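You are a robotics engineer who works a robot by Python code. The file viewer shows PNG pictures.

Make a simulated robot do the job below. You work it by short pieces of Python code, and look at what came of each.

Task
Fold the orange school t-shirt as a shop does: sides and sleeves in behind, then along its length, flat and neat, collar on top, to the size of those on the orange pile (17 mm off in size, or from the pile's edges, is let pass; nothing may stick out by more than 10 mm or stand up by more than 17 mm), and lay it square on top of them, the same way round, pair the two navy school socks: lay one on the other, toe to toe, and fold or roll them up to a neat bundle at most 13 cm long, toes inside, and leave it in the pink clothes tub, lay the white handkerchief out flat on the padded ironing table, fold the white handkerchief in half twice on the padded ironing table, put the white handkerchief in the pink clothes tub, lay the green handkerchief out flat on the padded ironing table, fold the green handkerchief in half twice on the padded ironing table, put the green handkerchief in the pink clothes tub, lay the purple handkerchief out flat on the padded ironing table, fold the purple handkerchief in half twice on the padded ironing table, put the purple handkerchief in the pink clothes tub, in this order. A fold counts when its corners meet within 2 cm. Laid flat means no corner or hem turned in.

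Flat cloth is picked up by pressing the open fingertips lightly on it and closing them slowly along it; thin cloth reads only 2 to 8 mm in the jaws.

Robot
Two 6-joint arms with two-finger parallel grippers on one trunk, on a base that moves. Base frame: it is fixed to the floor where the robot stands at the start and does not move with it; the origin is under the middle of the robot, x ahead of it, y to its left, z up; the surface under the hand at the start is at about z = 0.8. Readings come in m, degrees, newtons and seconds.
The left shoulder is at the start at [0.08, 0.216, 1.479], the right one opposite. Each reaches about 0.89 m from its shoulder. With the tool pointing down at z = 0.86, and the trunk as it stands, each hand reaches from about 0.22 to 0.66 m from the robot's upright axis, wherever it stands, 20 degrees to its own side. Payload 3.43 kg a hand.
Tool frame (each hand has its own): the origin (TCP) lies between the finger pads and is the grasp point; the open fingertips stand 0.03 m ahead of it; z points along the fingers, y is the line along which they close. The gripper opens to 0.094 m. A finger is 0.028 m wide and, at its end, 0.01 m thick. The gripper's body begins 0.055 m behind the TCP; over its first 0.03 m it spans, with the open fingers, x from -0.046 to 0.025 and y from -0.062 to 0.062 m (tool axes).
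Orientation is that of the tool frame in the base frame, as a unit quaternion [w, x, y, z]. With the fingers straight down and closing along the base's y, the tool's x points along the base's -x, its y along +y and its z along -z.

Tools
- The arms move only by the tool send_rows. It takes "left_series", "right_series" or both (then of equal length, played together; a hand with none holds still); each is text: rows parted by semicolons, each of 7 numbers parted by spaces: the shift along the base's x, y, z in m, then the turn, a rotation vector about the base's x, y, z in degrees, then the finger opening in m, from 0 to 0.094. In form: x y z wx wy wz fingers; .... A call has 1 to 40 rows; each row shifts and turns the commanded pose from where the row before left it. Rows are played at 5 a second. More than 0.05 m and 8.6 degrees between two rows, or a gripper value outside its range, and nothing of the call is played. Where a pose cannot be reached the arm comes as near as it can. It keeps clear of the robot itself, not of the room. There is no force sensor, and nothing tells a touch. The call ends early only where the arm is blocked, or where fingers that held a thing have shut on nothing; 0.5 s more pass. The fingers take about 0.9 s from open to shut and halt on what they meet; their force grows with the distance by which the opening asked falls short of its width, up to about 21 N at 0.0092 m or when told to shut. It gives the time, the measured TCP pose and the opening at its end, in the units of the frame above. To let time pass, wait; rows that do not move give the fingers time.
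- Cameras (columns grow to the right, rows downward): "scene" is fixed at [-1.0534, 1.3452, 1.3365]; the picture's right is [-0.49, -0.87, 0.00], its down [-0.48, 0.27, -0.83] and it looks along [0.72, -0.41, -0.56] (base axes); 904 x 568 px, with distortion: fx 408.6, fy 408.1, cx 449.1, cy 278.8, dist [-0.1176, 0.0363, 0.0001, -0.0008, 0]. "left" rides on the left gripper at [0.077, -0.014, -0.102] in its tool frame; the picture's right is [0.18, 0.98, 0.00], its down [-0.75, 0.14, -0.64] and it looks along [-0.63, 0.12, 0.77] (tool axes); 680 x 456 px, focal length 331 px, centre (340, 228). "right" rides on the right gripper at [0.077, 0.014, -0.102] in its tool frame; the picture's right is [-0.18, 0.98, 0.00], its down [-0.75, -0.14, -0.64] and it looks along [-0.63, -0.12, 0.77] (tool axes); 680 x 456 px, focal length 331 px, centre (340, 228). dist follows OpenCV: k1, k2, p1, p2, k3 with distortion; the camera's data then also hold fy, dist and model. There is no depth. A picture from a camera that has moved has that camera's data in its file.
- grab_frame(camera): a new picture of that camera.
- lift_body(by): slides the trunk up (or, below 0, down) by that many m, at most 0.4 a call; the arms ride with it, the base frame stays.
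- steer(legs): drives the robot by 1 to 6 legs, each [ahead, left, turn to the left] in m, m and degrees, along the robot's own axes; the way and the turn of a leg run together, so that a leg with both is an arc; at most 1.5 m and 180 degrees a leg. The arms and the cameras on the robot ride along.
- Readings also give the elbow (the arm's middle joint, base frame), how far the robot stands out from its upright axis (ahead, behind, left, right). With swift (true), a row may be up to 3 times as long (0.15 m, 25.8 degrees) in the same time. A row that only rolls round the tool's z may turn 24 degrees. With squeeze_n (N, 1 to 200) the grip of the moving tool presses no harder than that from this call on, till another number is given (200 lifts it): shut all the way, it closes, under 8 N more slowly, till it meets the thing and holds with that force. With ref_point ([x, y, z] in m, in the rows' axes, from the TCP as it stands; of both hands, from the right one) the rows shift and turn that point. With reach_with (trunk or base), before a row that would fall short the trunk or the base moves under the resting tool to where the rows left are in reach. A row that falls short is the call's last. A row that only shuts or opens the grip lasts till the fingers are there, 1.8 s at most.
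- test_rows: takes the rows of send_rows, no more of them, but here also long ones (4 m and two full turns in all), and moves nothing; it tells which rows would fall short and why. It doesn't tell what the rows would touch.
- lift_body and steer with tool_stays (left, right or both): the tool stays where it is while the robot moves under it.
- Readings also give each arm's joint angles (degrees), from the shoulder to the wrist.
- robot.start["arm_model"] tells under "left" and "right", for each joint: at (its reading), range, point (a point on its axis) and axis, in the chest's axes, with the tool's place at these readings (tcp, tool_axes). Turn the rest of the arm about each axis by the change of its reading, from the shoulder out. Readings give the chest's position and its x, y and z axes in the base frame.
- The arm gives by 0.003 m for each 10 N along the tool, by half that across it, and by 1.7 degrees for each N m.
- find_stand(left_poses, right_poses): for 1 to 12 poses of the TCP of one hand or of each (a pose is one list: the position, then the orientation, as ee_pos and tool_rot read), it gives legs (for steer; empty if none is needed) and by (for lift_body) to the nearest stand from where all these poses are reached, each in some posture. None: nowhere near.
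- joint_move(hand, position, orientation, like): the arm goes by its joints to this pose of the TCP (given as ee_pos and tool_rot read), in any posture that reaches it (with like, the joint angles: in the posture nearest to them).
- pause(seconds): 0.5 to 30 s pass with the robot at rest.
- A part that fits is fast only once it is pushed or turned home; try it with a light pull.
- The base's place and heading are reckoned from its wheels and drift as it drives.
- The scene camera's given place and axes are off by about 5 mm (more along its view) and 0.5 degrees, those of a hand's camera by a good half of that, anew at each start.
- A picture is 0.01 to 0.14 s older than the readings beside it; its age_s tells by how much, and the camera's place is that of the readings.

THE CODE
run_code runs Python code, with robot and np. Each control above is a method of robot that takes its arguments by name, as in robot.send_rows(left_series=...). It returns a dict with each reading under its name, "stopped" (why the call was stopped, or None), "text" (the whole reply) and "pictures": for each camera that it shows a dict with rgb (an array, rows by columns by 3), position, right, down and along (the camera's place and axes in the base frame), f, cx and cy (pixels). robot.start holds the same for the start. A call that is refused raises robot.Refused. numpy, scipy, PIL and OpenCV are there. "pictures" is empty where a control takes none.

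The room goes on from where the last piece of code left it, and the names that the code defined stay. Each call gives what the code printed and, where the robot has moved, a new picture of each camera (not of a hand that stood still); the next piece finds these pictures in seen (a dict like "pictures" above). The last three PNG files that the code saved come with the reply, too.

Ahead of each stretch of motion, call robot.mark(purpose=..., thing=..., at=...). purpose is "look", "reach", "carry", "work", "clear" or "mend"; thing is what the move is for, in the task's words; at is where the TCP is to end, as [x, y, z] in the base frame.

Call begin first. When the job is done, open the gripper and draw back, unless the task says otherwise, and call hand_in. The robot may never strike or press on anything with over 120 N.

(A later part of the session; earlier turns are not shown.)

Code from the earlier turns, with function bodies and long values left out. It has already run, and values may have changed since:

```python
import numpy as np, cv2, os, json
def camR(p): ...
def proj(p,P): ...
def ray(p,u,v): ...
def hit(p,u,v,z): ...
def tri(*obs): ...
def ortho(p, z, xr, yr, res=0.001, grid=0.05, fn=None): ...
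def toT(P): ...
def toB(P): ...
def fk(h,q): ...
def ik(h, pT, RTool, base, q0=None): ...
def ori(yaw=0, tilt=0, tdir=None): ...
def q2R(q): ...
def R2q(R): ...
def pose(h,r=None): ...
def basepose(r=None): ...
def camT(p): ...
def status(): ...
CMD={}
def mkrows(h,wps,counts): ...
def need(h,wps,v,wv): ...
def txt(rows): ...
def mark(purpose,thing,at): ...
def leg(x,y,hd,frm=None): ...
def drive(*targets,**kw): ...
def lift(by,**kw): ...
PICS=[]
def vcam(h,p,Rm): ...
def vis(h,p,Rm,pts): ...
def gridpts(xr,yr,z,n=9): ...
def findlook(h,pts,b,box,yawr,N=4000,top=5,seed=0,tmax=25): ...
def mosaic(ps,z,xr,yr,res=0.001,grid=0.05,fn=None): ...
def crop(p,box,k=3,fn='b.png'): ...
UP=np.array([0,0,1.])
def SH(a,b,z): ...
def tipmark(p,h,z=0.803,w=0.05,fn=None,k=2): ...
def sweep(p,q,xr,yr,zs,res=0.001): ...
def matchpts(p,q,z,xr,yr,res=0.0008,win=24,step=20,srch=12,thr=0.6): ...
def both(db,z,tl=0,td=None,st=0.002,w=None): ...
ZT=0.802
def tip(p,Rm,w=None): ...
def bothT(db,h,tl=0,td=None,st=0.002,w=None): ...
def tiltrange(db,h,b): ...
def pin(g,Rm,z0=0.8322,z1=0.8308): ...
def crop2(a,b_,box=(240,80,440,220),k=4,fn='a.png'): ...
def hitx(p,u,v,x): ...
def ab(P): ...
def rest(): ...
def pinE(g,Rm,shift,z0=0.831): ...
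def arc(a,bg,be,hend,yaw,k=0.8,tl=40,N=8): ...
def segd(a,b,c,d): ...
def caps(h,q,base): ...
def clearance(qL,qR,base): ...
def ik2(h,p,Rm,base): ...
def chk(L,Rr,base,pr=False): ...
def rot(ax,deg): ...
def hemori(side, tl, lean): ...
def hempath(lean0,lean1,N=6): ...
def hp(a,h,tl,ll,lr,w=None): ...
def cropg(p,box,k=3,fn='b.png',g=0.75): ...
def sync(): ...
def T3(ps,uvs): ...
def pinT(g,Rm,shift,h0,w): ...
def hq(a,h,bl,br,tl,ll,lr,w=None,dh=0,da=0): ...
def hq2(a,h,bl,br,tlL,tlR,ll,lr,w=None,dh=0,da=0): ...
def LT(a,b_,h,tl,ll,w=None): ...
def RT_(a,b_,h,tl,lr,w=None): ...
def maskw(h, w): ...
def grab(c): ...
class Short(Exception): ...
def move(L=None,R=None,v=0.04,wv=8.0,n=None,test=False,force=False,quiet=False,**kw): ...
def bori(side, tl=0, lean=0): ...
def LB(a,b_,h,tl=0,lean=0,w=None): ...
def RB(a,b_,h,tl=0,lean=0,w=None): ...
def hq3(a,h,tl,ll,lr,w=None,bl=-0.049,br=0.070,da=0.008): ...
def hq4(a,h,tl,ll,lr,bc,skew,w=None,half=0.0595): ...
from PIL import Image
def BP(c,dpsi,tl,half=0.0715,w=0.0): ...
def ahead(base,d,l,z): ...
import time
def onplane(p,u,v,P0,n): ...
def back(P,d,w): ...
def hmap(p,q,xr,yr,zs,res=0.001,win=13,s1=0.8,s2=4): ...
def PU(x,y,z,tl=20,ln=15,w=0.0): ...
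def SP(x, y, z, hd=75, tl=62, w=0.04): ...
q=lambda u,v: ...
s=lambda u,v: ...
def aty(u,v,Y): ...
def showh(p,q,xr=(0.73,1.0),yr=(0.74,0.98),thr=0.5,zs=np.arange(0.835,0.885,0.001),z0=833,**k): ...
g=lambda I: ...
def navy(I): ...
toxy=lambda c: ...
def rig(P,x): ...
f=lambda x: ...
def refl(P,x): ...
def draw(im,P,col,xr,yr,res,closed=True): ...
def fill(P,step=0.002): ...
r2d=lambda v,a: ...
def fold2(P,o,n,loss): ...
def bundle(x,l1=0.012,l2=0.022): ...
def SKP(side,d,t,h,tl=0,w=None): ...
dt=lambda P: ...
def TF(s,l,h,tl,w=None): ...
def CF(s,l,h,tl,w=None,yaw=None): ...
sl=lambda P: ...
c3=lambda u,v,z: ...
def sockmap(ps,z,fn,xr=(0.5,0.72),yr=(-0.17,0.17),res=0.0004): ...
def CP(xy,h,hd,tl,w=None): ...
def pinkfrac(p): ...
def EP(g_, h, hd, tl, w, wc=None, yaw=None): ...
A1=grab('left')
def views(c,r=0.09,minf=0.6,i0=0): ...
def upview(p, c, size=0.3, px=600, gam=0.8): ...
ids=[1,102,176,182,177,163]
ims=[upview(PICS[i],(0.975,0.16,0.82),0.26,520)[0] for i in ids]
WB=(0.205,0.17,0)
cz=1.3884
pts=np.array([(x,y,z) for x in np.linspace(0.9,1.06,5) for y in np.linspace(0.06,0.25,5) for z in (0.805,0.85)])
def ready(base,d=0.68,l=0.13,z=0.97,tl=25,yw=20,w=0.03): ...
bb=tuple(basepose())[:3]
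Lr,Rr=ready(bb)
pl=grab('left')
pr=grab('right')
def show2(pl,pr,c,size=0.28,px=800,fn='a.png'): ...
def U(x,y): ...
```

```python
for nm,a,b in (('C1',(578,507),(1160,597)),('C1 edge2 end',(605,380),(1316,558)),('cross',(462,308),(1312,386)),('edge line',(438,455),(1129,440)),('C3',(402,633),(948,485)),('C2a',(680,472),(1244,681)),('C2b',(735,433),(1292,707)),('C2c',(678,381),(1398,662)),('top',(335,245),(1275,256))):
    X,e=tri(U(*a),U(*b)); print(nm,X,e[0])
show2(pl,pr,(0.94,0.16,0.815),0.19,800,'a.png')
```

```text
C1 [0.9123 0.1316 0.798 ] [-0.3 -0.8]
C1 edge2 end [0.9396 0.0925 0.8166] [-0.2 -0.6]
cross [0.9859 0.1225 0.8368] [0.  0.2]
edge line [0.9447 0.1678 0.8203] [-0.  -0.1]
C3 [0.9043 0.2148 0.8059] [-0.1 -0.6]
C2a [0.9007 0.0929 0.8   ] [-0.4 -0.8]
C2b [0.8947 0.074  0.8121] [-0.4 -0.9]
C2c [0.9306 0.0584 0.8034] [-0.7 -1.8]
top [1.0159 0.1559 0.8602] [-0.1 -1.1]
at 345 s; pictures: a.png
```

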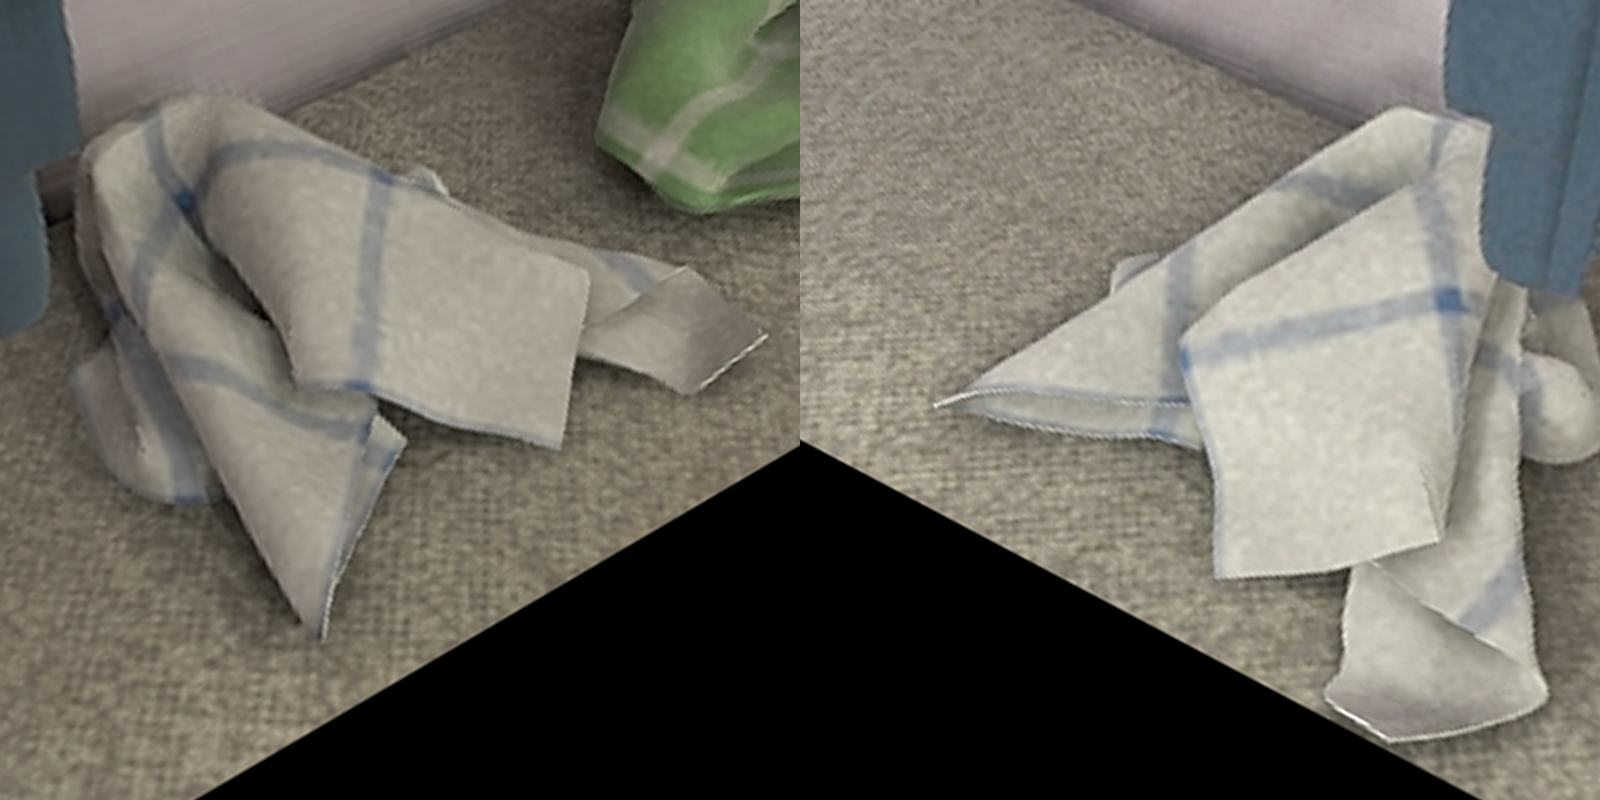

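```python
def dirv(hd): return np.array([np.cos(np.radians(hd)),np.sin(np.radians(hd)),0])
def low(Rm,w): # how far the lowest fingertip corner lies under the tip centre
    return 0.012*abs(Rm[2,0])+(w/2+0.007)*abs(Rm[2,1])
def PN(g_,hd,Rm,w,h,wc=None,sym=False,z0=None):
    # inner finger's face at g_ (sym: centre at g_), cloth runs toward hd; lowest corner h above the table
    d=dirv(hd); c=np.r_[g_[:2],0]-(0 if sym else d*w/2); c[2]=(ZT if z0 is None else z0)+h+low(Rm,w)
    return tip(c,Rm,w if wc is None else wc)
bb=tuple(basepose())[:3]
C1=np.array([0.911,0.132]); e1=dirv(47.5)[:2]; s1=dirv(-42.5)[:2]
g1=C1+0.014*e1+0.022*s1
for cz in (1.28,1.255,1.23):
  for tl,td in ((0,0),(6,-20),(10,-10)):
    R1=ori(47.5,tl,td); R3=ori(-33,tl,-33)
    print(cz,tl,chk([PN((0.92,0.205),57,R3,0.03,0,sym=True)],[PN(g1,-42.5,R1,0.028,0)],bb+(cz,)))
X,e=tri(U(195,290),U(1085,305));print(X,e)
im=mosaic([pl],0.808,(0.86,1.06),(0.03,0.27),res=0.0003,grid=0.02);im2=mosaic([pr],0.808,(0.86,1.06),(0.03,0.27),res=0.0003,grid=0.02); Image.fromarray(np.hstack([im,im2])).save('a.png')
```

```text
1.28 0 [(15, 20, -65)]
1.28 6 [(0, 8, -67)]
1.28 10 [(0, 0, -67)]
1.255 0 [(9, 15, -68)]
1.255 6 [(0, 2, -71)]
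1.255 10 [(0, 0, -67)]
1.23 0 [(4, 10, -70)]
1.23 6 [(0, 0, -70)]
1.23 10 [(0, 0, -67)]
[0.9505 0.1948 0.8421] [array([ -6.5, -22.8]), array([-2.7, 23.6])]
at 345 s; pictures: a.png
```

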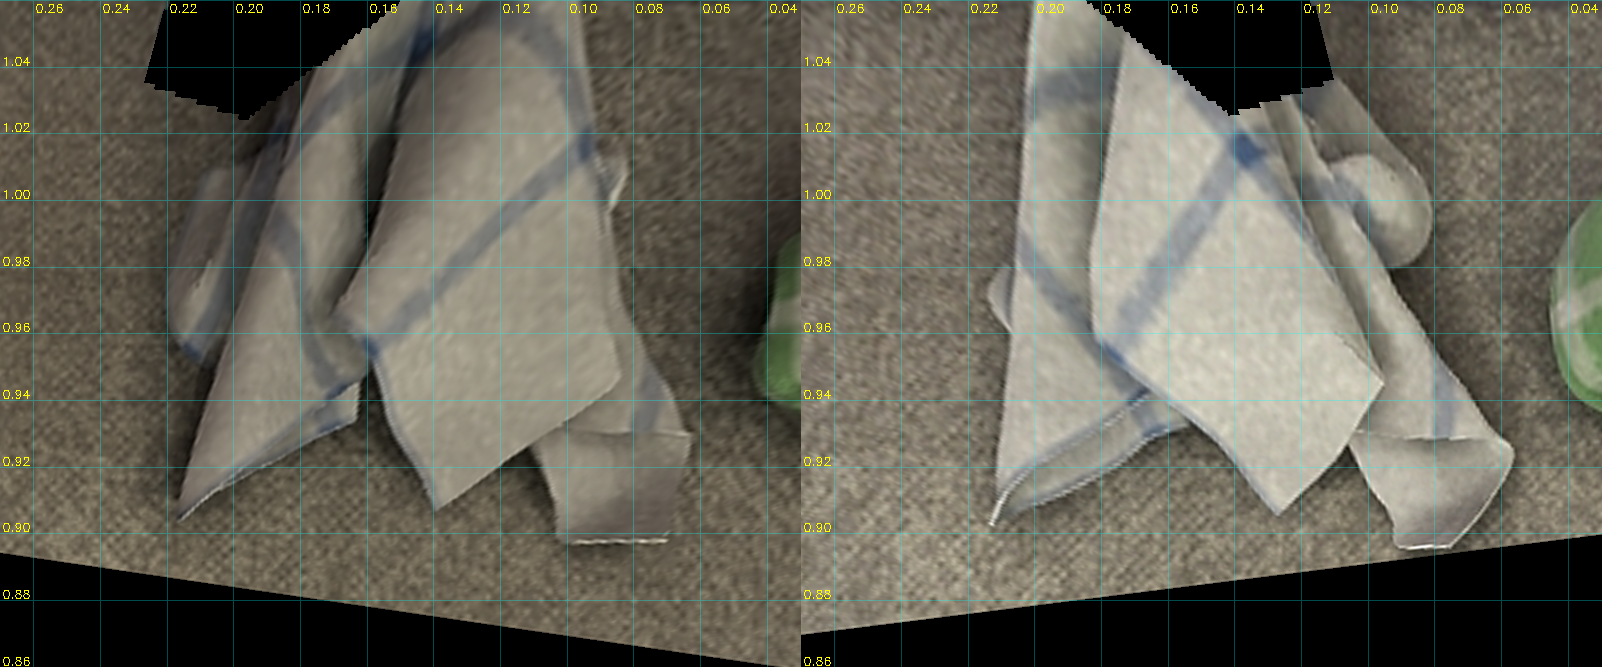

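```python
e1=dirv(46)[:2]; s1=dirv(-44)[:2]; g1=C1+0.016*e1+0.019*s1; R1=ori(46,8,-20); w1=0.026
dz=0.128
pre=PN(g1,-44,R1,w1,0.035); Lw=tip((0.875,0.30,0.875),ori(-33,18,-20),0.03)
upz=lambda P,d:(P[0]+d*UP,P[1],P[2])
print(chk([upz(Lw,dz)],[upz(pre,dz)],bb+(1.3884,)),chk([Lw],[pre],bb+(1.2604,)))
mark('reach','white handkerchief',pre[0]-[0,0,0.035])
move(L=[upz(Lw,dz)],R=[upz(pre,dz)])
lift(-dz)
pl=grab('left'); pr=grab('right')
def foot(p,h,w,hd,z=0.803,k=3):
    P,Rm,_=pose(h); c=P+0.03*Rm[:,2]; im=cv2.resize(p['rgb'],None,fx=k,fy=k,interpolation=cv2.INTER_CUBIC)
    for sg in(-1,1):
        q=np.array([c+Rm@np.array([x,sg*y,0]) for x,y in((-.014,w/2),(.014,w/2),(.014,w/2+.01),(-.014,w/2+.01))]); q[:,2]=z
        cv2.polylines(im,[((proj(p,q)+0.5)*k).round().astype(np.int32)],True,(0,255,0),1)
    return im
Image.fromarray(foot(pr,'right',w1,0)[0:800,500:1500]).save('a.png')
```

```text
[(0, 0, 42)] [(0, 0, 42)]
left tip [0.8745 0.3015 1.0026] err mm [-0.5  1.6 -0.4] deg 0.2 w 0.0306 t 346.5
right tip [0.9266 0.1405 0.9686] err mm [0.2 1.3 0.4] deg 0.4 w 0.0266 t 346.5
left [0.8657 0.3045 0.9044] z-axis [ 0.293 -0.109 -0.95 ] yaw -32.4 w 0.0306 q [-6.5, 33.6, 0.0, 85.4, 4.2, -101.1, -24.5]
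right [0.9227 0.1423 0.871 ] z-axis [ 0.13  -0.048 -0.99 ] yaw 46.1 w 0.0266 q [-17.8, 58.2, 0.0, 33.7, -4.9, -85.7, -28.8]
base [ 0.2007  0.1755 -0.5     1.2595] t 348.6 stopped None
at 349 s; pictures: scene, right, left, a.png
```

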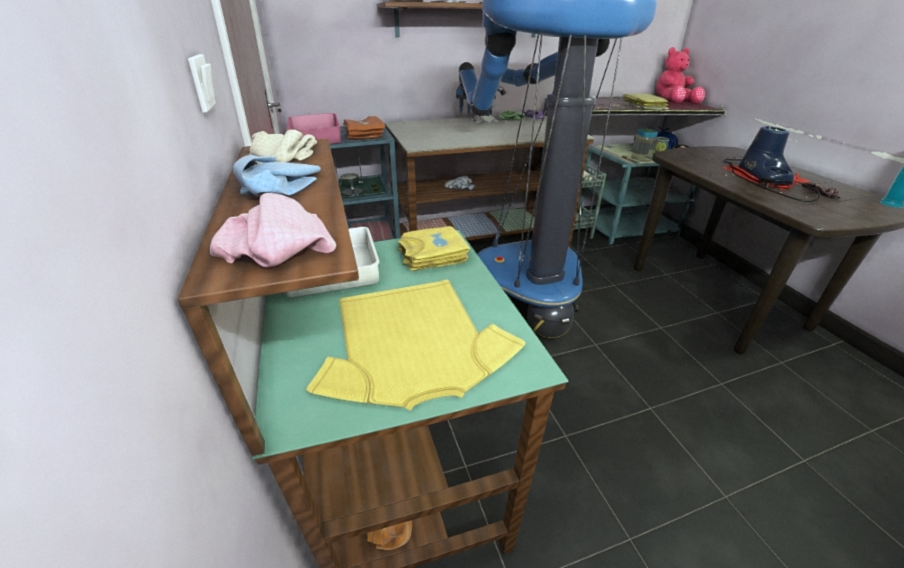

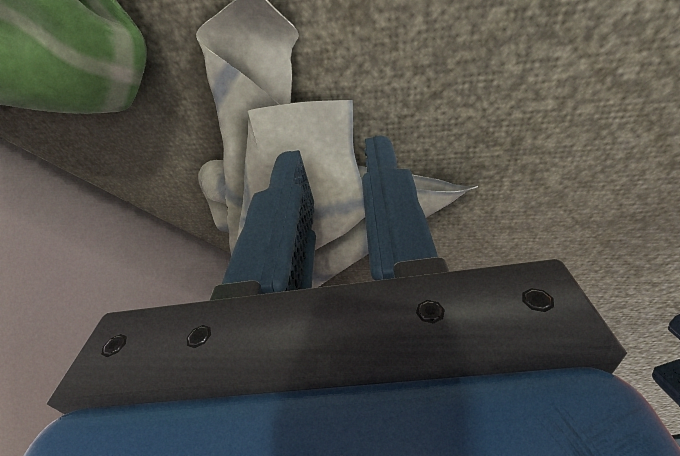

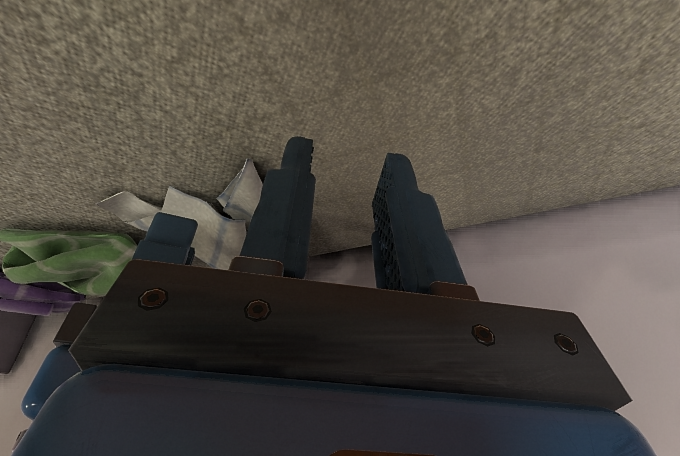

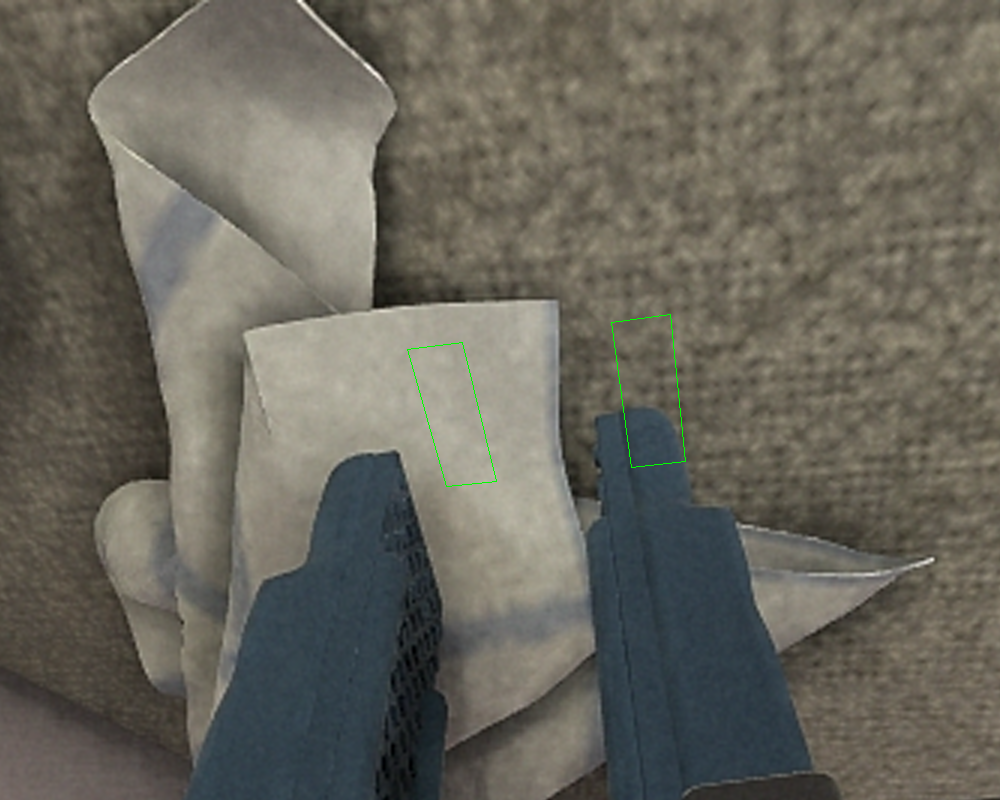

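```python
g1b=g1+0.005*s1-0.002*e1
def pinch(g_,hd,Rm,w,press=0.0012,wend=0.002,z0=None): 
    return [PN(g_,hd,Rm,w,0.012,z0=z0),PN(g_,hd,Rm,w,-press,z0=z0),PN(g_,hd,Rm,wend,-press,0.0,z0=z0),(None,None,0.0)]
move(R=pinch(g1b,-44,R1,w1),n=[2,2,5,1])
A1=grab('right')
mark('work','white handkerchief',(0.80,0.03,0.93))
move(R=[tip((0.915,0.115,0.845),ori(48,12,-12),0.0)],v=0.015)
pr=grab('right'); pl=grab('left')
Image.fromarray(cv2.resize(np.hstack([A1['rgb'][0:260,180:480],pr['rgb'][0:260,180:480]]),None,fx=2.5,fy=2.5,interpolation=cv2.INTER_CUBIC)).save('a.png')
```

```text
10 rows [2, 2, 5, 1] right hand would fall short: row 8 (row 8: the arm is stretched; short by 0.004 m and 0.0 degrees; the last pose is in reach with the trunk moved by -0.05 m; with reach_with the robot looks for a place from which the rows are in reach)
Traceback (most recent call last):
  File "code180", line 4, in <module>
    move(R=pinch(g1b,-44,R1,w1),n=[2,2,5,1])
    ~~~~^^^^^^^^^^^^^^^^^^^^^^^^^^^^^^^^^^^^
  File "code69", line 15, in move
    if not ok and not force: raise Short()
                             ^^^^^^^^^^^^^
Short
at 349 s; pictures: scene
```

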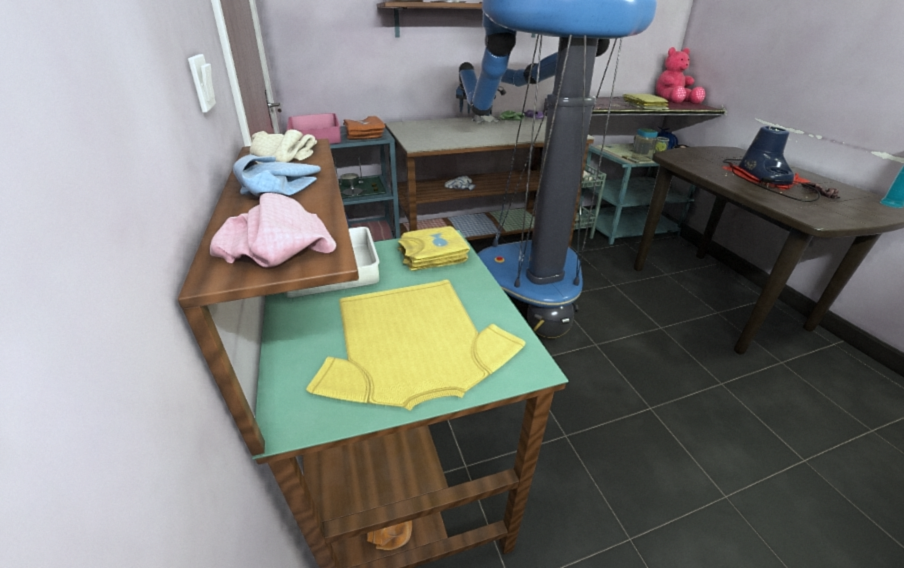

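```python
def pinch(g_,hd,Rm,w,press=0.0012,wend=0.002,z0=None,Rend=None):
    Rend=Rm if Rend is None else Rend
    return [PN(g_,hd,Rm,w,0.012,z0=z0),PN(g_,hd,Rm,w,-press,z0=z0),PN(g_,hd,Rend,wend,-press,0.0,z0=z0),(None,None,0.0)]
move(R=pinch(g1b,-44,ori(46,10,-20),w1,Rend=ori(46,14,-20)),n=[2,2,5,1])
A1=grab('right')
mark('work','white handkerchief',(0.80,0.03,0.93))
move(R=[tip((0.915,0.115,0.845),ori(48,14,-12),0.0)],v=0.015)
pr=grab('right'); pl=grab('left')
Image.fromarray(cv2.resize(np.hstack([A1['rgb'][0:260,180:480],pr['rgb'][0:260,180:480]]),None,fx=2.5,fy=2.5,interpolation=cv2.INTER_CUBIC)).save('a.png')
```

```text
right tip [0.9381 0.1258 0.808 ] err mm [ 0.6 -0.3  4.2] deg 0.5 w 0.0018 t 350.6
right tip [0.9147 0.1147 0.8443] err mm [-0.5 -0.3 -0.7] deg 0.5 w 0.0018 t 351.9
at 352 s; pictures: scene, right, a.png
```

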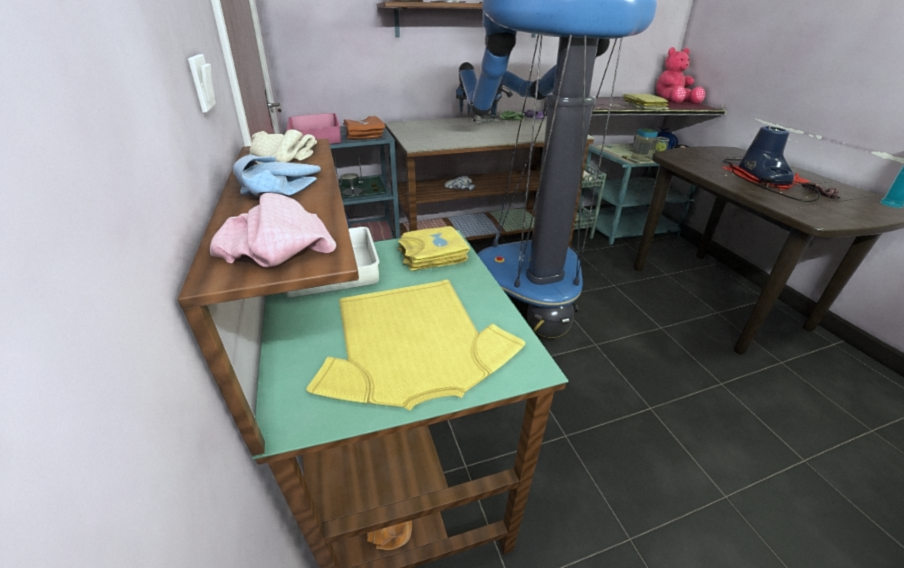

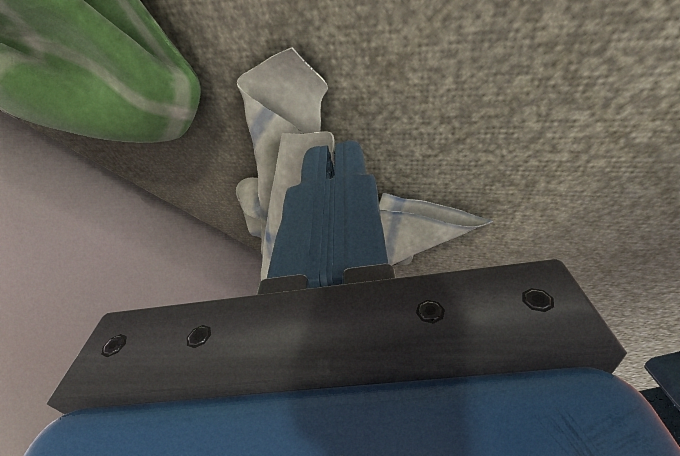

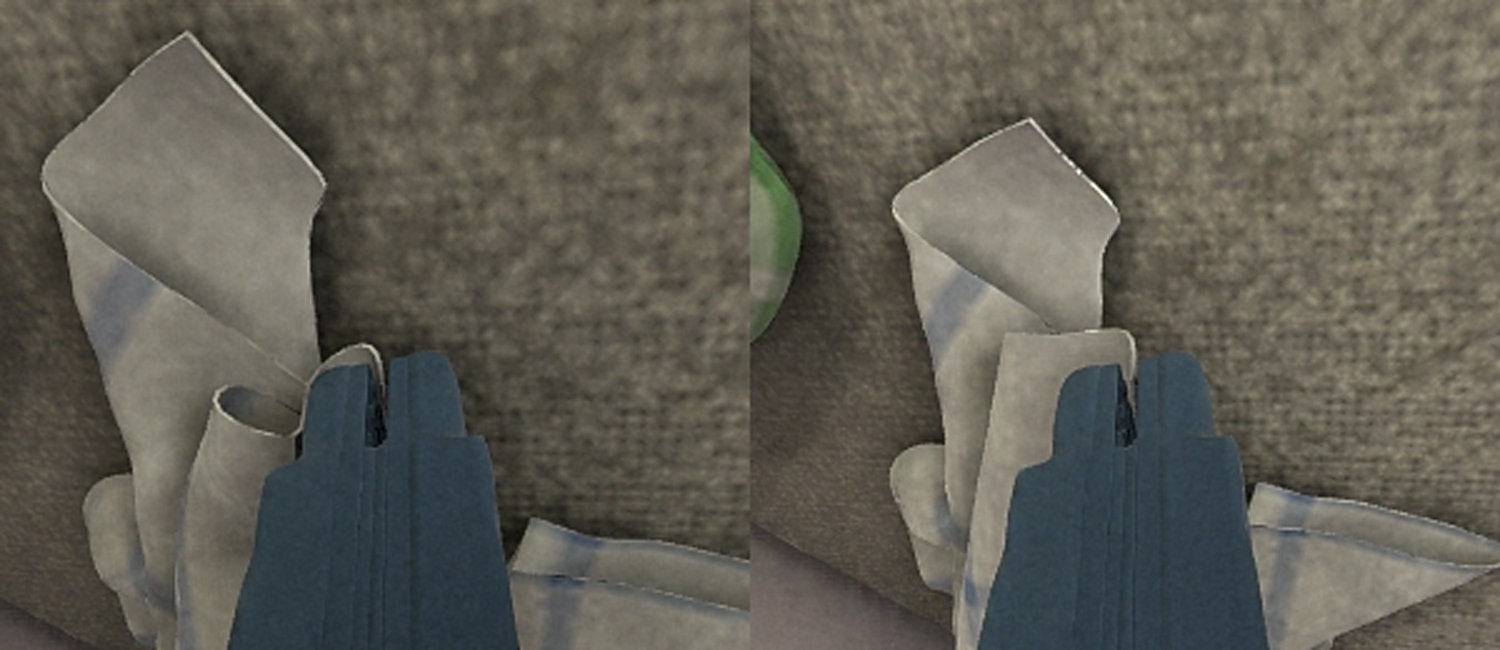

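```python
Lw2=tip((0.885,0.255,0.865),ori(-35,12,-25),0.03)
move(L=[Lw2],R=[tip((0.88,0.04,0.92),ori(68,22,-3),0.0)],v=0.02)
pr=grab('right'); pl=grab('left')
show2(pl,pr,(0.93,0.15,0.83),0.3,800)
```

```text
left tip [0.8848 0.2541 0.8646] err mm [-0.  -1.  -0.3] deg 0.4 w 0.0306 t 353.5
right tip [0.879  0.0388 0.9186] err mm [-1.  -1.2 -1.4] deg 0.5 w 0.0018 t 353.5
at 354 s; pictures: scene, right, left, a.png
```

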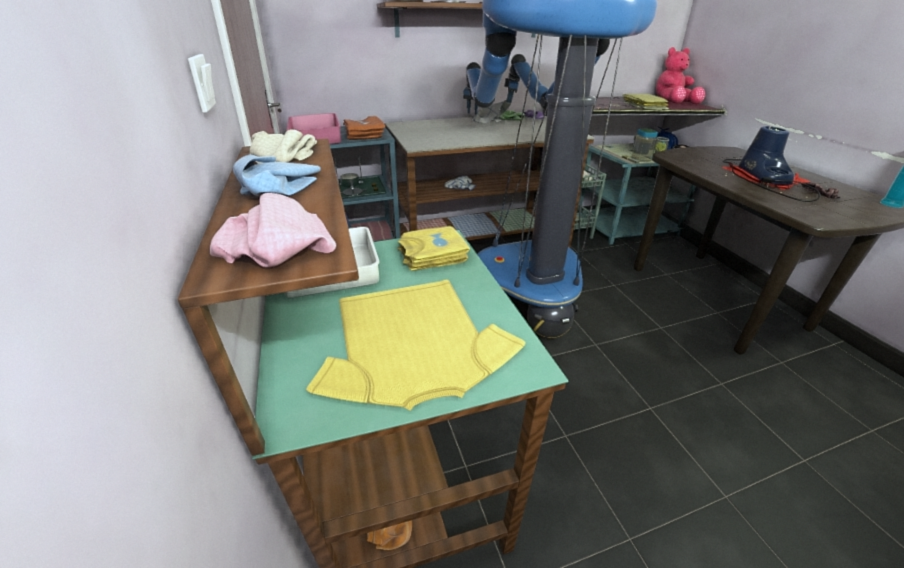

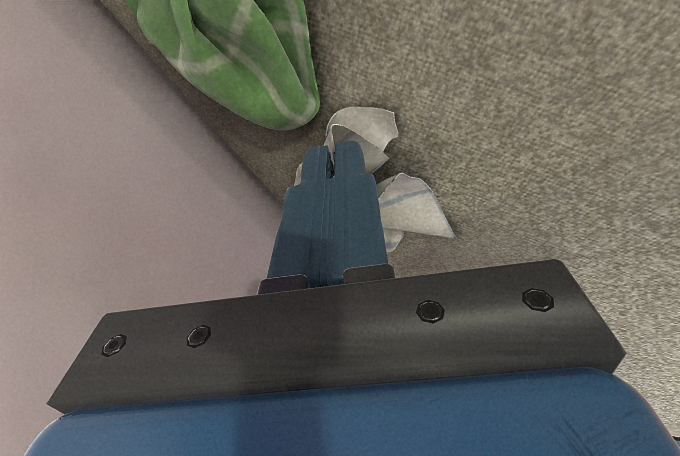

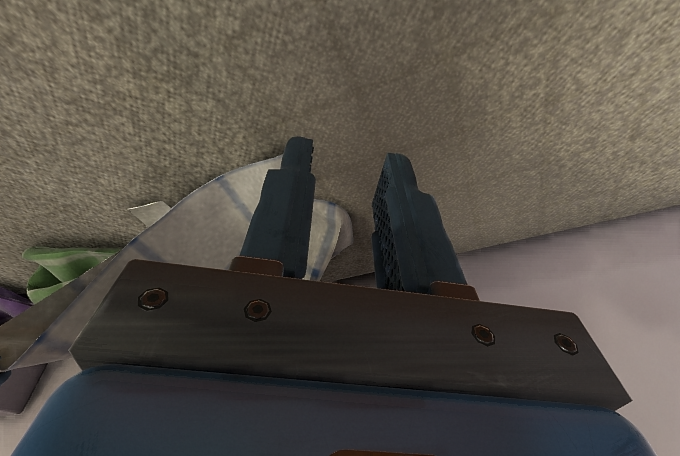

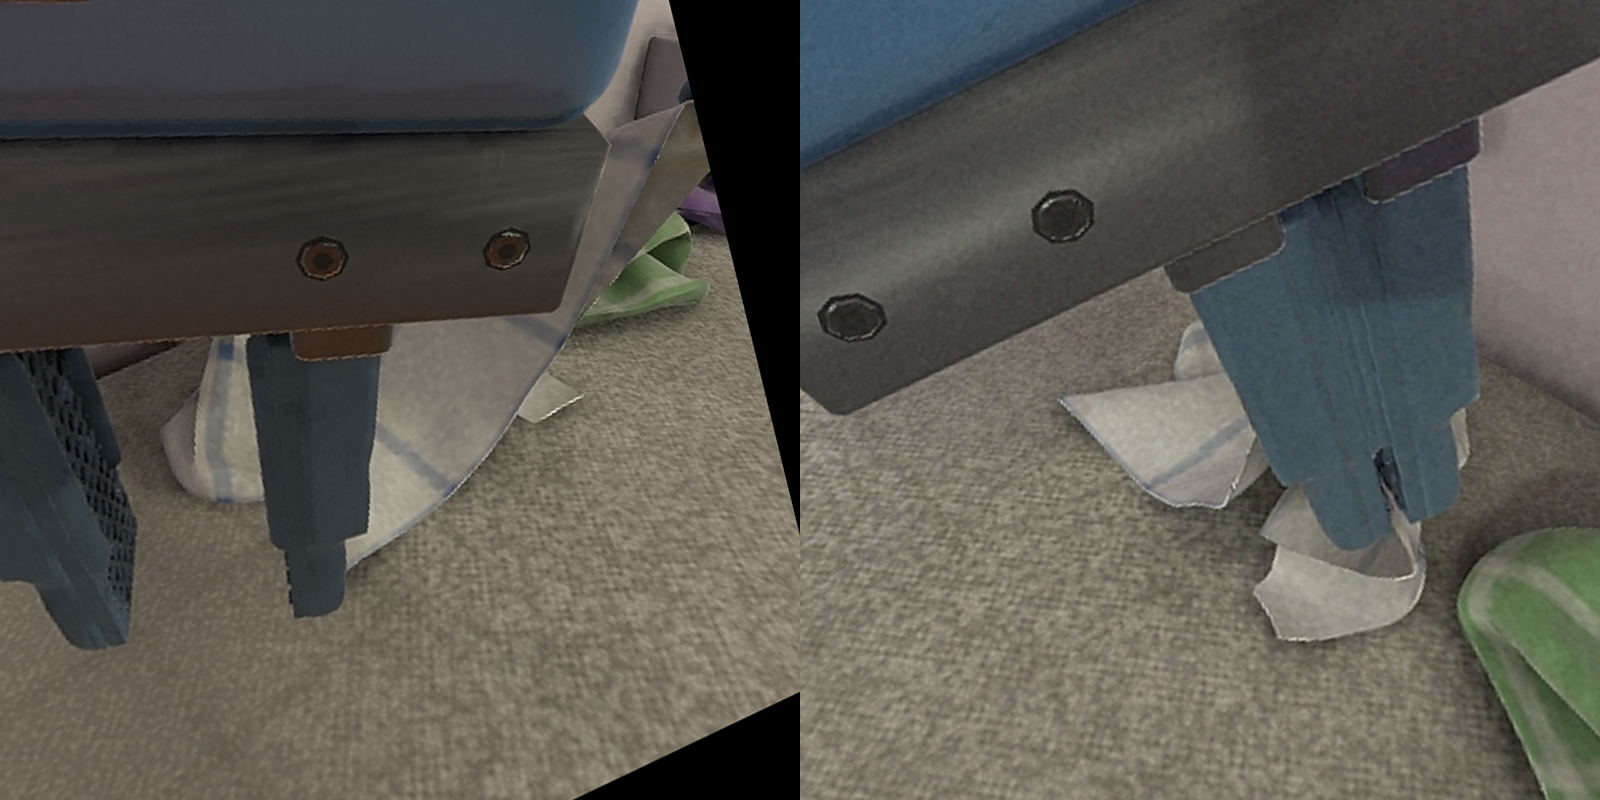

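```python
print('C3',hit(*U(1060,399),0.805),hit(*U(1060,399),0.81))
print('line1',tri(U(452,490),U(1152,490)))
print('edge L',[hit(*U(*q),0.807).round(4) for q in ((350,566),(400,533))],'fold R',hit(*U(1200,380),0.82))
im=mosaic([pl],0.806,(0.86,1.0),(0.1,0.27),res=0.00025,grid=0.02);im2=mosaic([pr],0.806,(0.86,1.0),(0.1,0.27),res=0.00025,grid=0.02); Image.fromarray(np.hstack([im,im2])).save('a.png')
```

```text
C3 [0.9018 0.2094 0.805 ] [0.8993 0.2041 0.81  ]
line1 (array([0.9046, 0.1478, 0.7988]), [array([0.2, 0.3]), array([ 0.3, -0.2])])
edge L [array([0.9006, 0.2046, 0.807 ]), array([0.8986, 0.1832, 0.807 ])] fold R [0.9448 0.1682 0.82  ]
at 354 s; pictures: a.png
```

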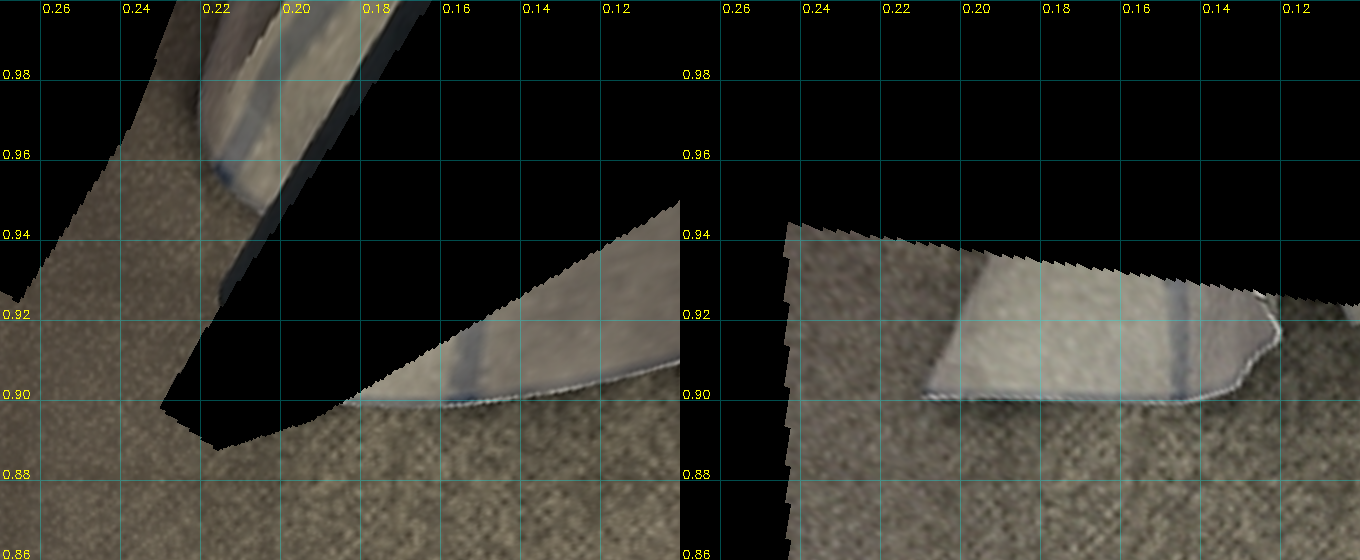

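```python
g3=np.array([0.921,0.193]); R3=ori(-90,8,0); w3=0.026
bb=tuple(basepose())[:3]
print(chk([PN(g3,0,R3,w3,0.03),PN(g3,0,ori(-90,11,0),0.002,0)],[CMD['right']]*2,bb+(1.2595,)))
mark('reach','white handkerchief',PN(g3,0,R3,w3,0.0)[0])
move(L=[PN(g3,0,R3,w3,0.028)],wv=8.4)
pl=grab('left'); pr=grab('right')
Image.fromarray(foot(pl,'left',w3,0)[0:800,500:1500]).save('a.png')
```

```text
[(0, 0, 63), (0, 0, 62)]
left tip [0.9079 0.1924 0.8324] err mm [-0.  -0.7 -0.4] deg 0.5 w 0.0275 t 355.5
at 356 s; pictures: scene, left, a.png
```

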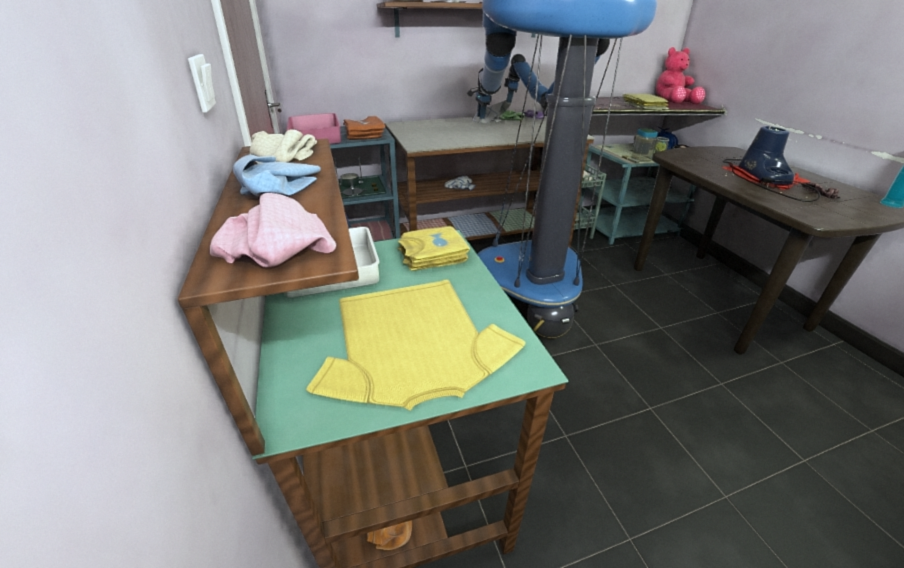

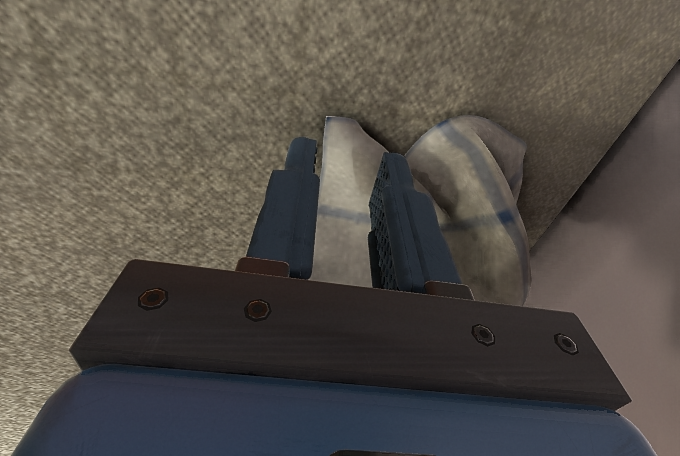

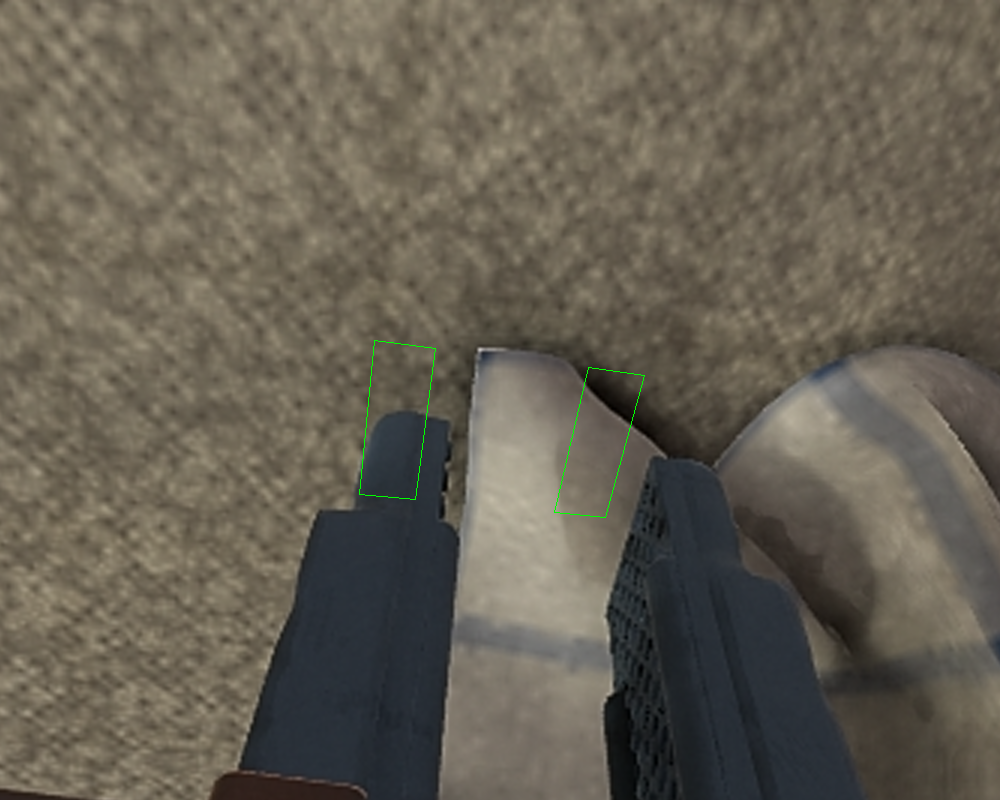

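```python
g3=np.array([0.921,0.192])
move(L=pinch(g3,0,R3,w3,press=0.0003,Rend=ori(-90,11,0)),n=[1,2,5,1])
A1=grab('left')
mark('work','white handkerchief',(0.85,0.29,1.1))
move(L=[tip((0.90,0.205,0.85),ori(-90,15,0),0.0)],v=0.018)
pl=grab('left'); pr=grab('right')
Image.fromarray(cv2.resize(np.hstack([A1['rgb'][0:260,200:500],pl['rgb'][0:260,200:500]]),None,fx=2.5,fy=2.5,interpolation=cv2.INTER_CUBIC)).save('a.png')
```

```text
left tip [0.9191 0.1914 0.8038] err mm [-0.8 -0.7  0.6] deg 0.4 w 0.0018 t 357.5
left tip [0.8997 0.2041 0.849 ] err mm [-0.2 -1.  -1. ] deg 0.4 w 0.0018 t 358.6
at 359 s; pictures: scene, left, a.png
```

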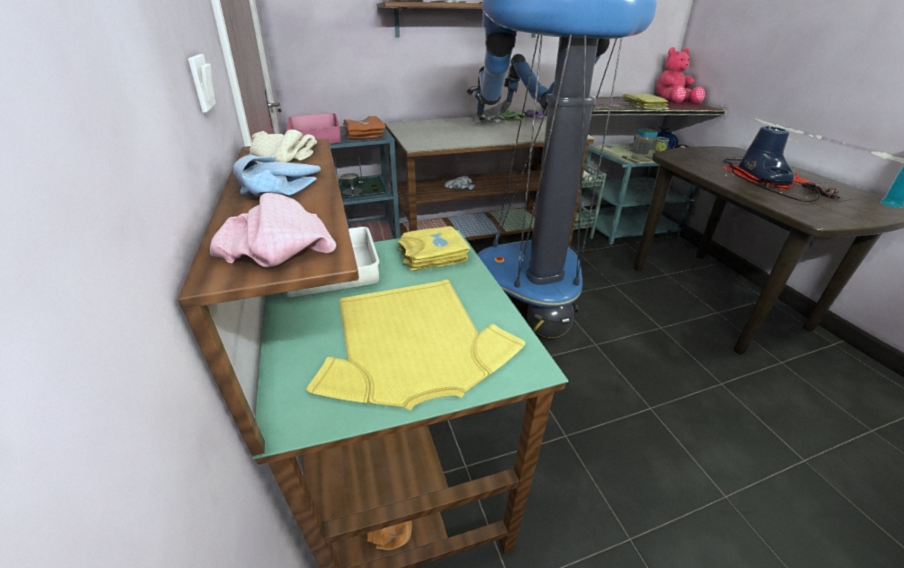

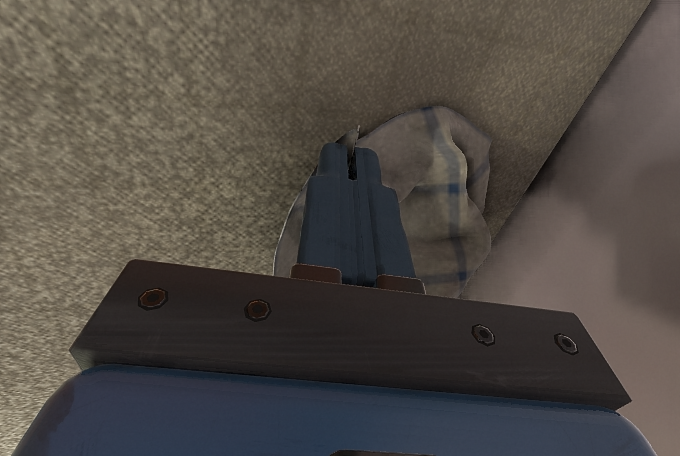

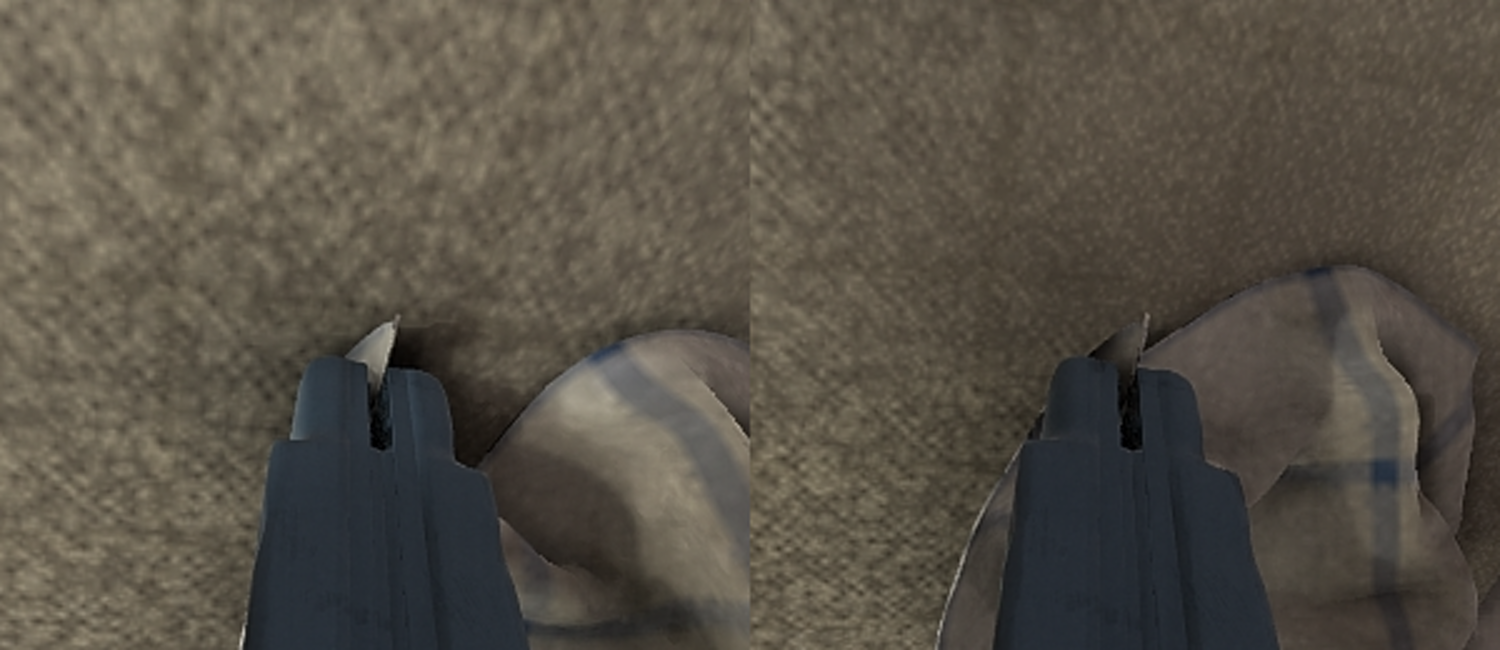

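```python
def HH(X,Yc,h,tl,sep,w=0.0,hd=0):
    t=dirv(hd+90); c=np.array([X,Yc,ZT+h])
    return tip(c+t*sep/2,ori(hd-90,tl,hd),w),tip(c-t*sep/2,ori(hd+90,tl,hd),w)
def mv2(P,**k): return move(L=[p[0] for p in P],R=[p[1] for p in P],**k)
mv2([HH(0.86,0.18,0.145,26,0.21)],v=0.025)
lift(0.12)
time.sleep(1.0)
pl=grab('left'); pr=grab('right'); ps=grab('scene'); crop(ps,(440,50,540,140),9,'a.png')
```

```text
left tip [0.8597 0.2844 0.946 ] err mm [-0.2 -0.7 -1. ] deg 0.3 w 0.0018 t 360.5
right tip [0.8598 0.0741 0.9464] err mm [-0.1 -0.8 -0.6] deg 0.4 w 0.0018 t 360.5
left [0.8468 0.2848 1.0922] z-axis [ 0.435  0.003 -0.9  ] yaw -90.0 w 0.0018 q [-12.2, 32.2, 0.0, 99.4, -5.9, -106.3, -80.2]
right [0.847  0.0751 1.0927] z-axis [ 0.437 -0.002 -0.9  ] yaw 89.7 w 0.0018 q [-14.1, 32.9, 0.0, 98.1, -6.3, -105.7, -79.1]
base [ 0.2011  0.1755 -0.5     1.3807] t 362.6 stopped None
at 364 s; pictures: scene, right, left, a.png
```

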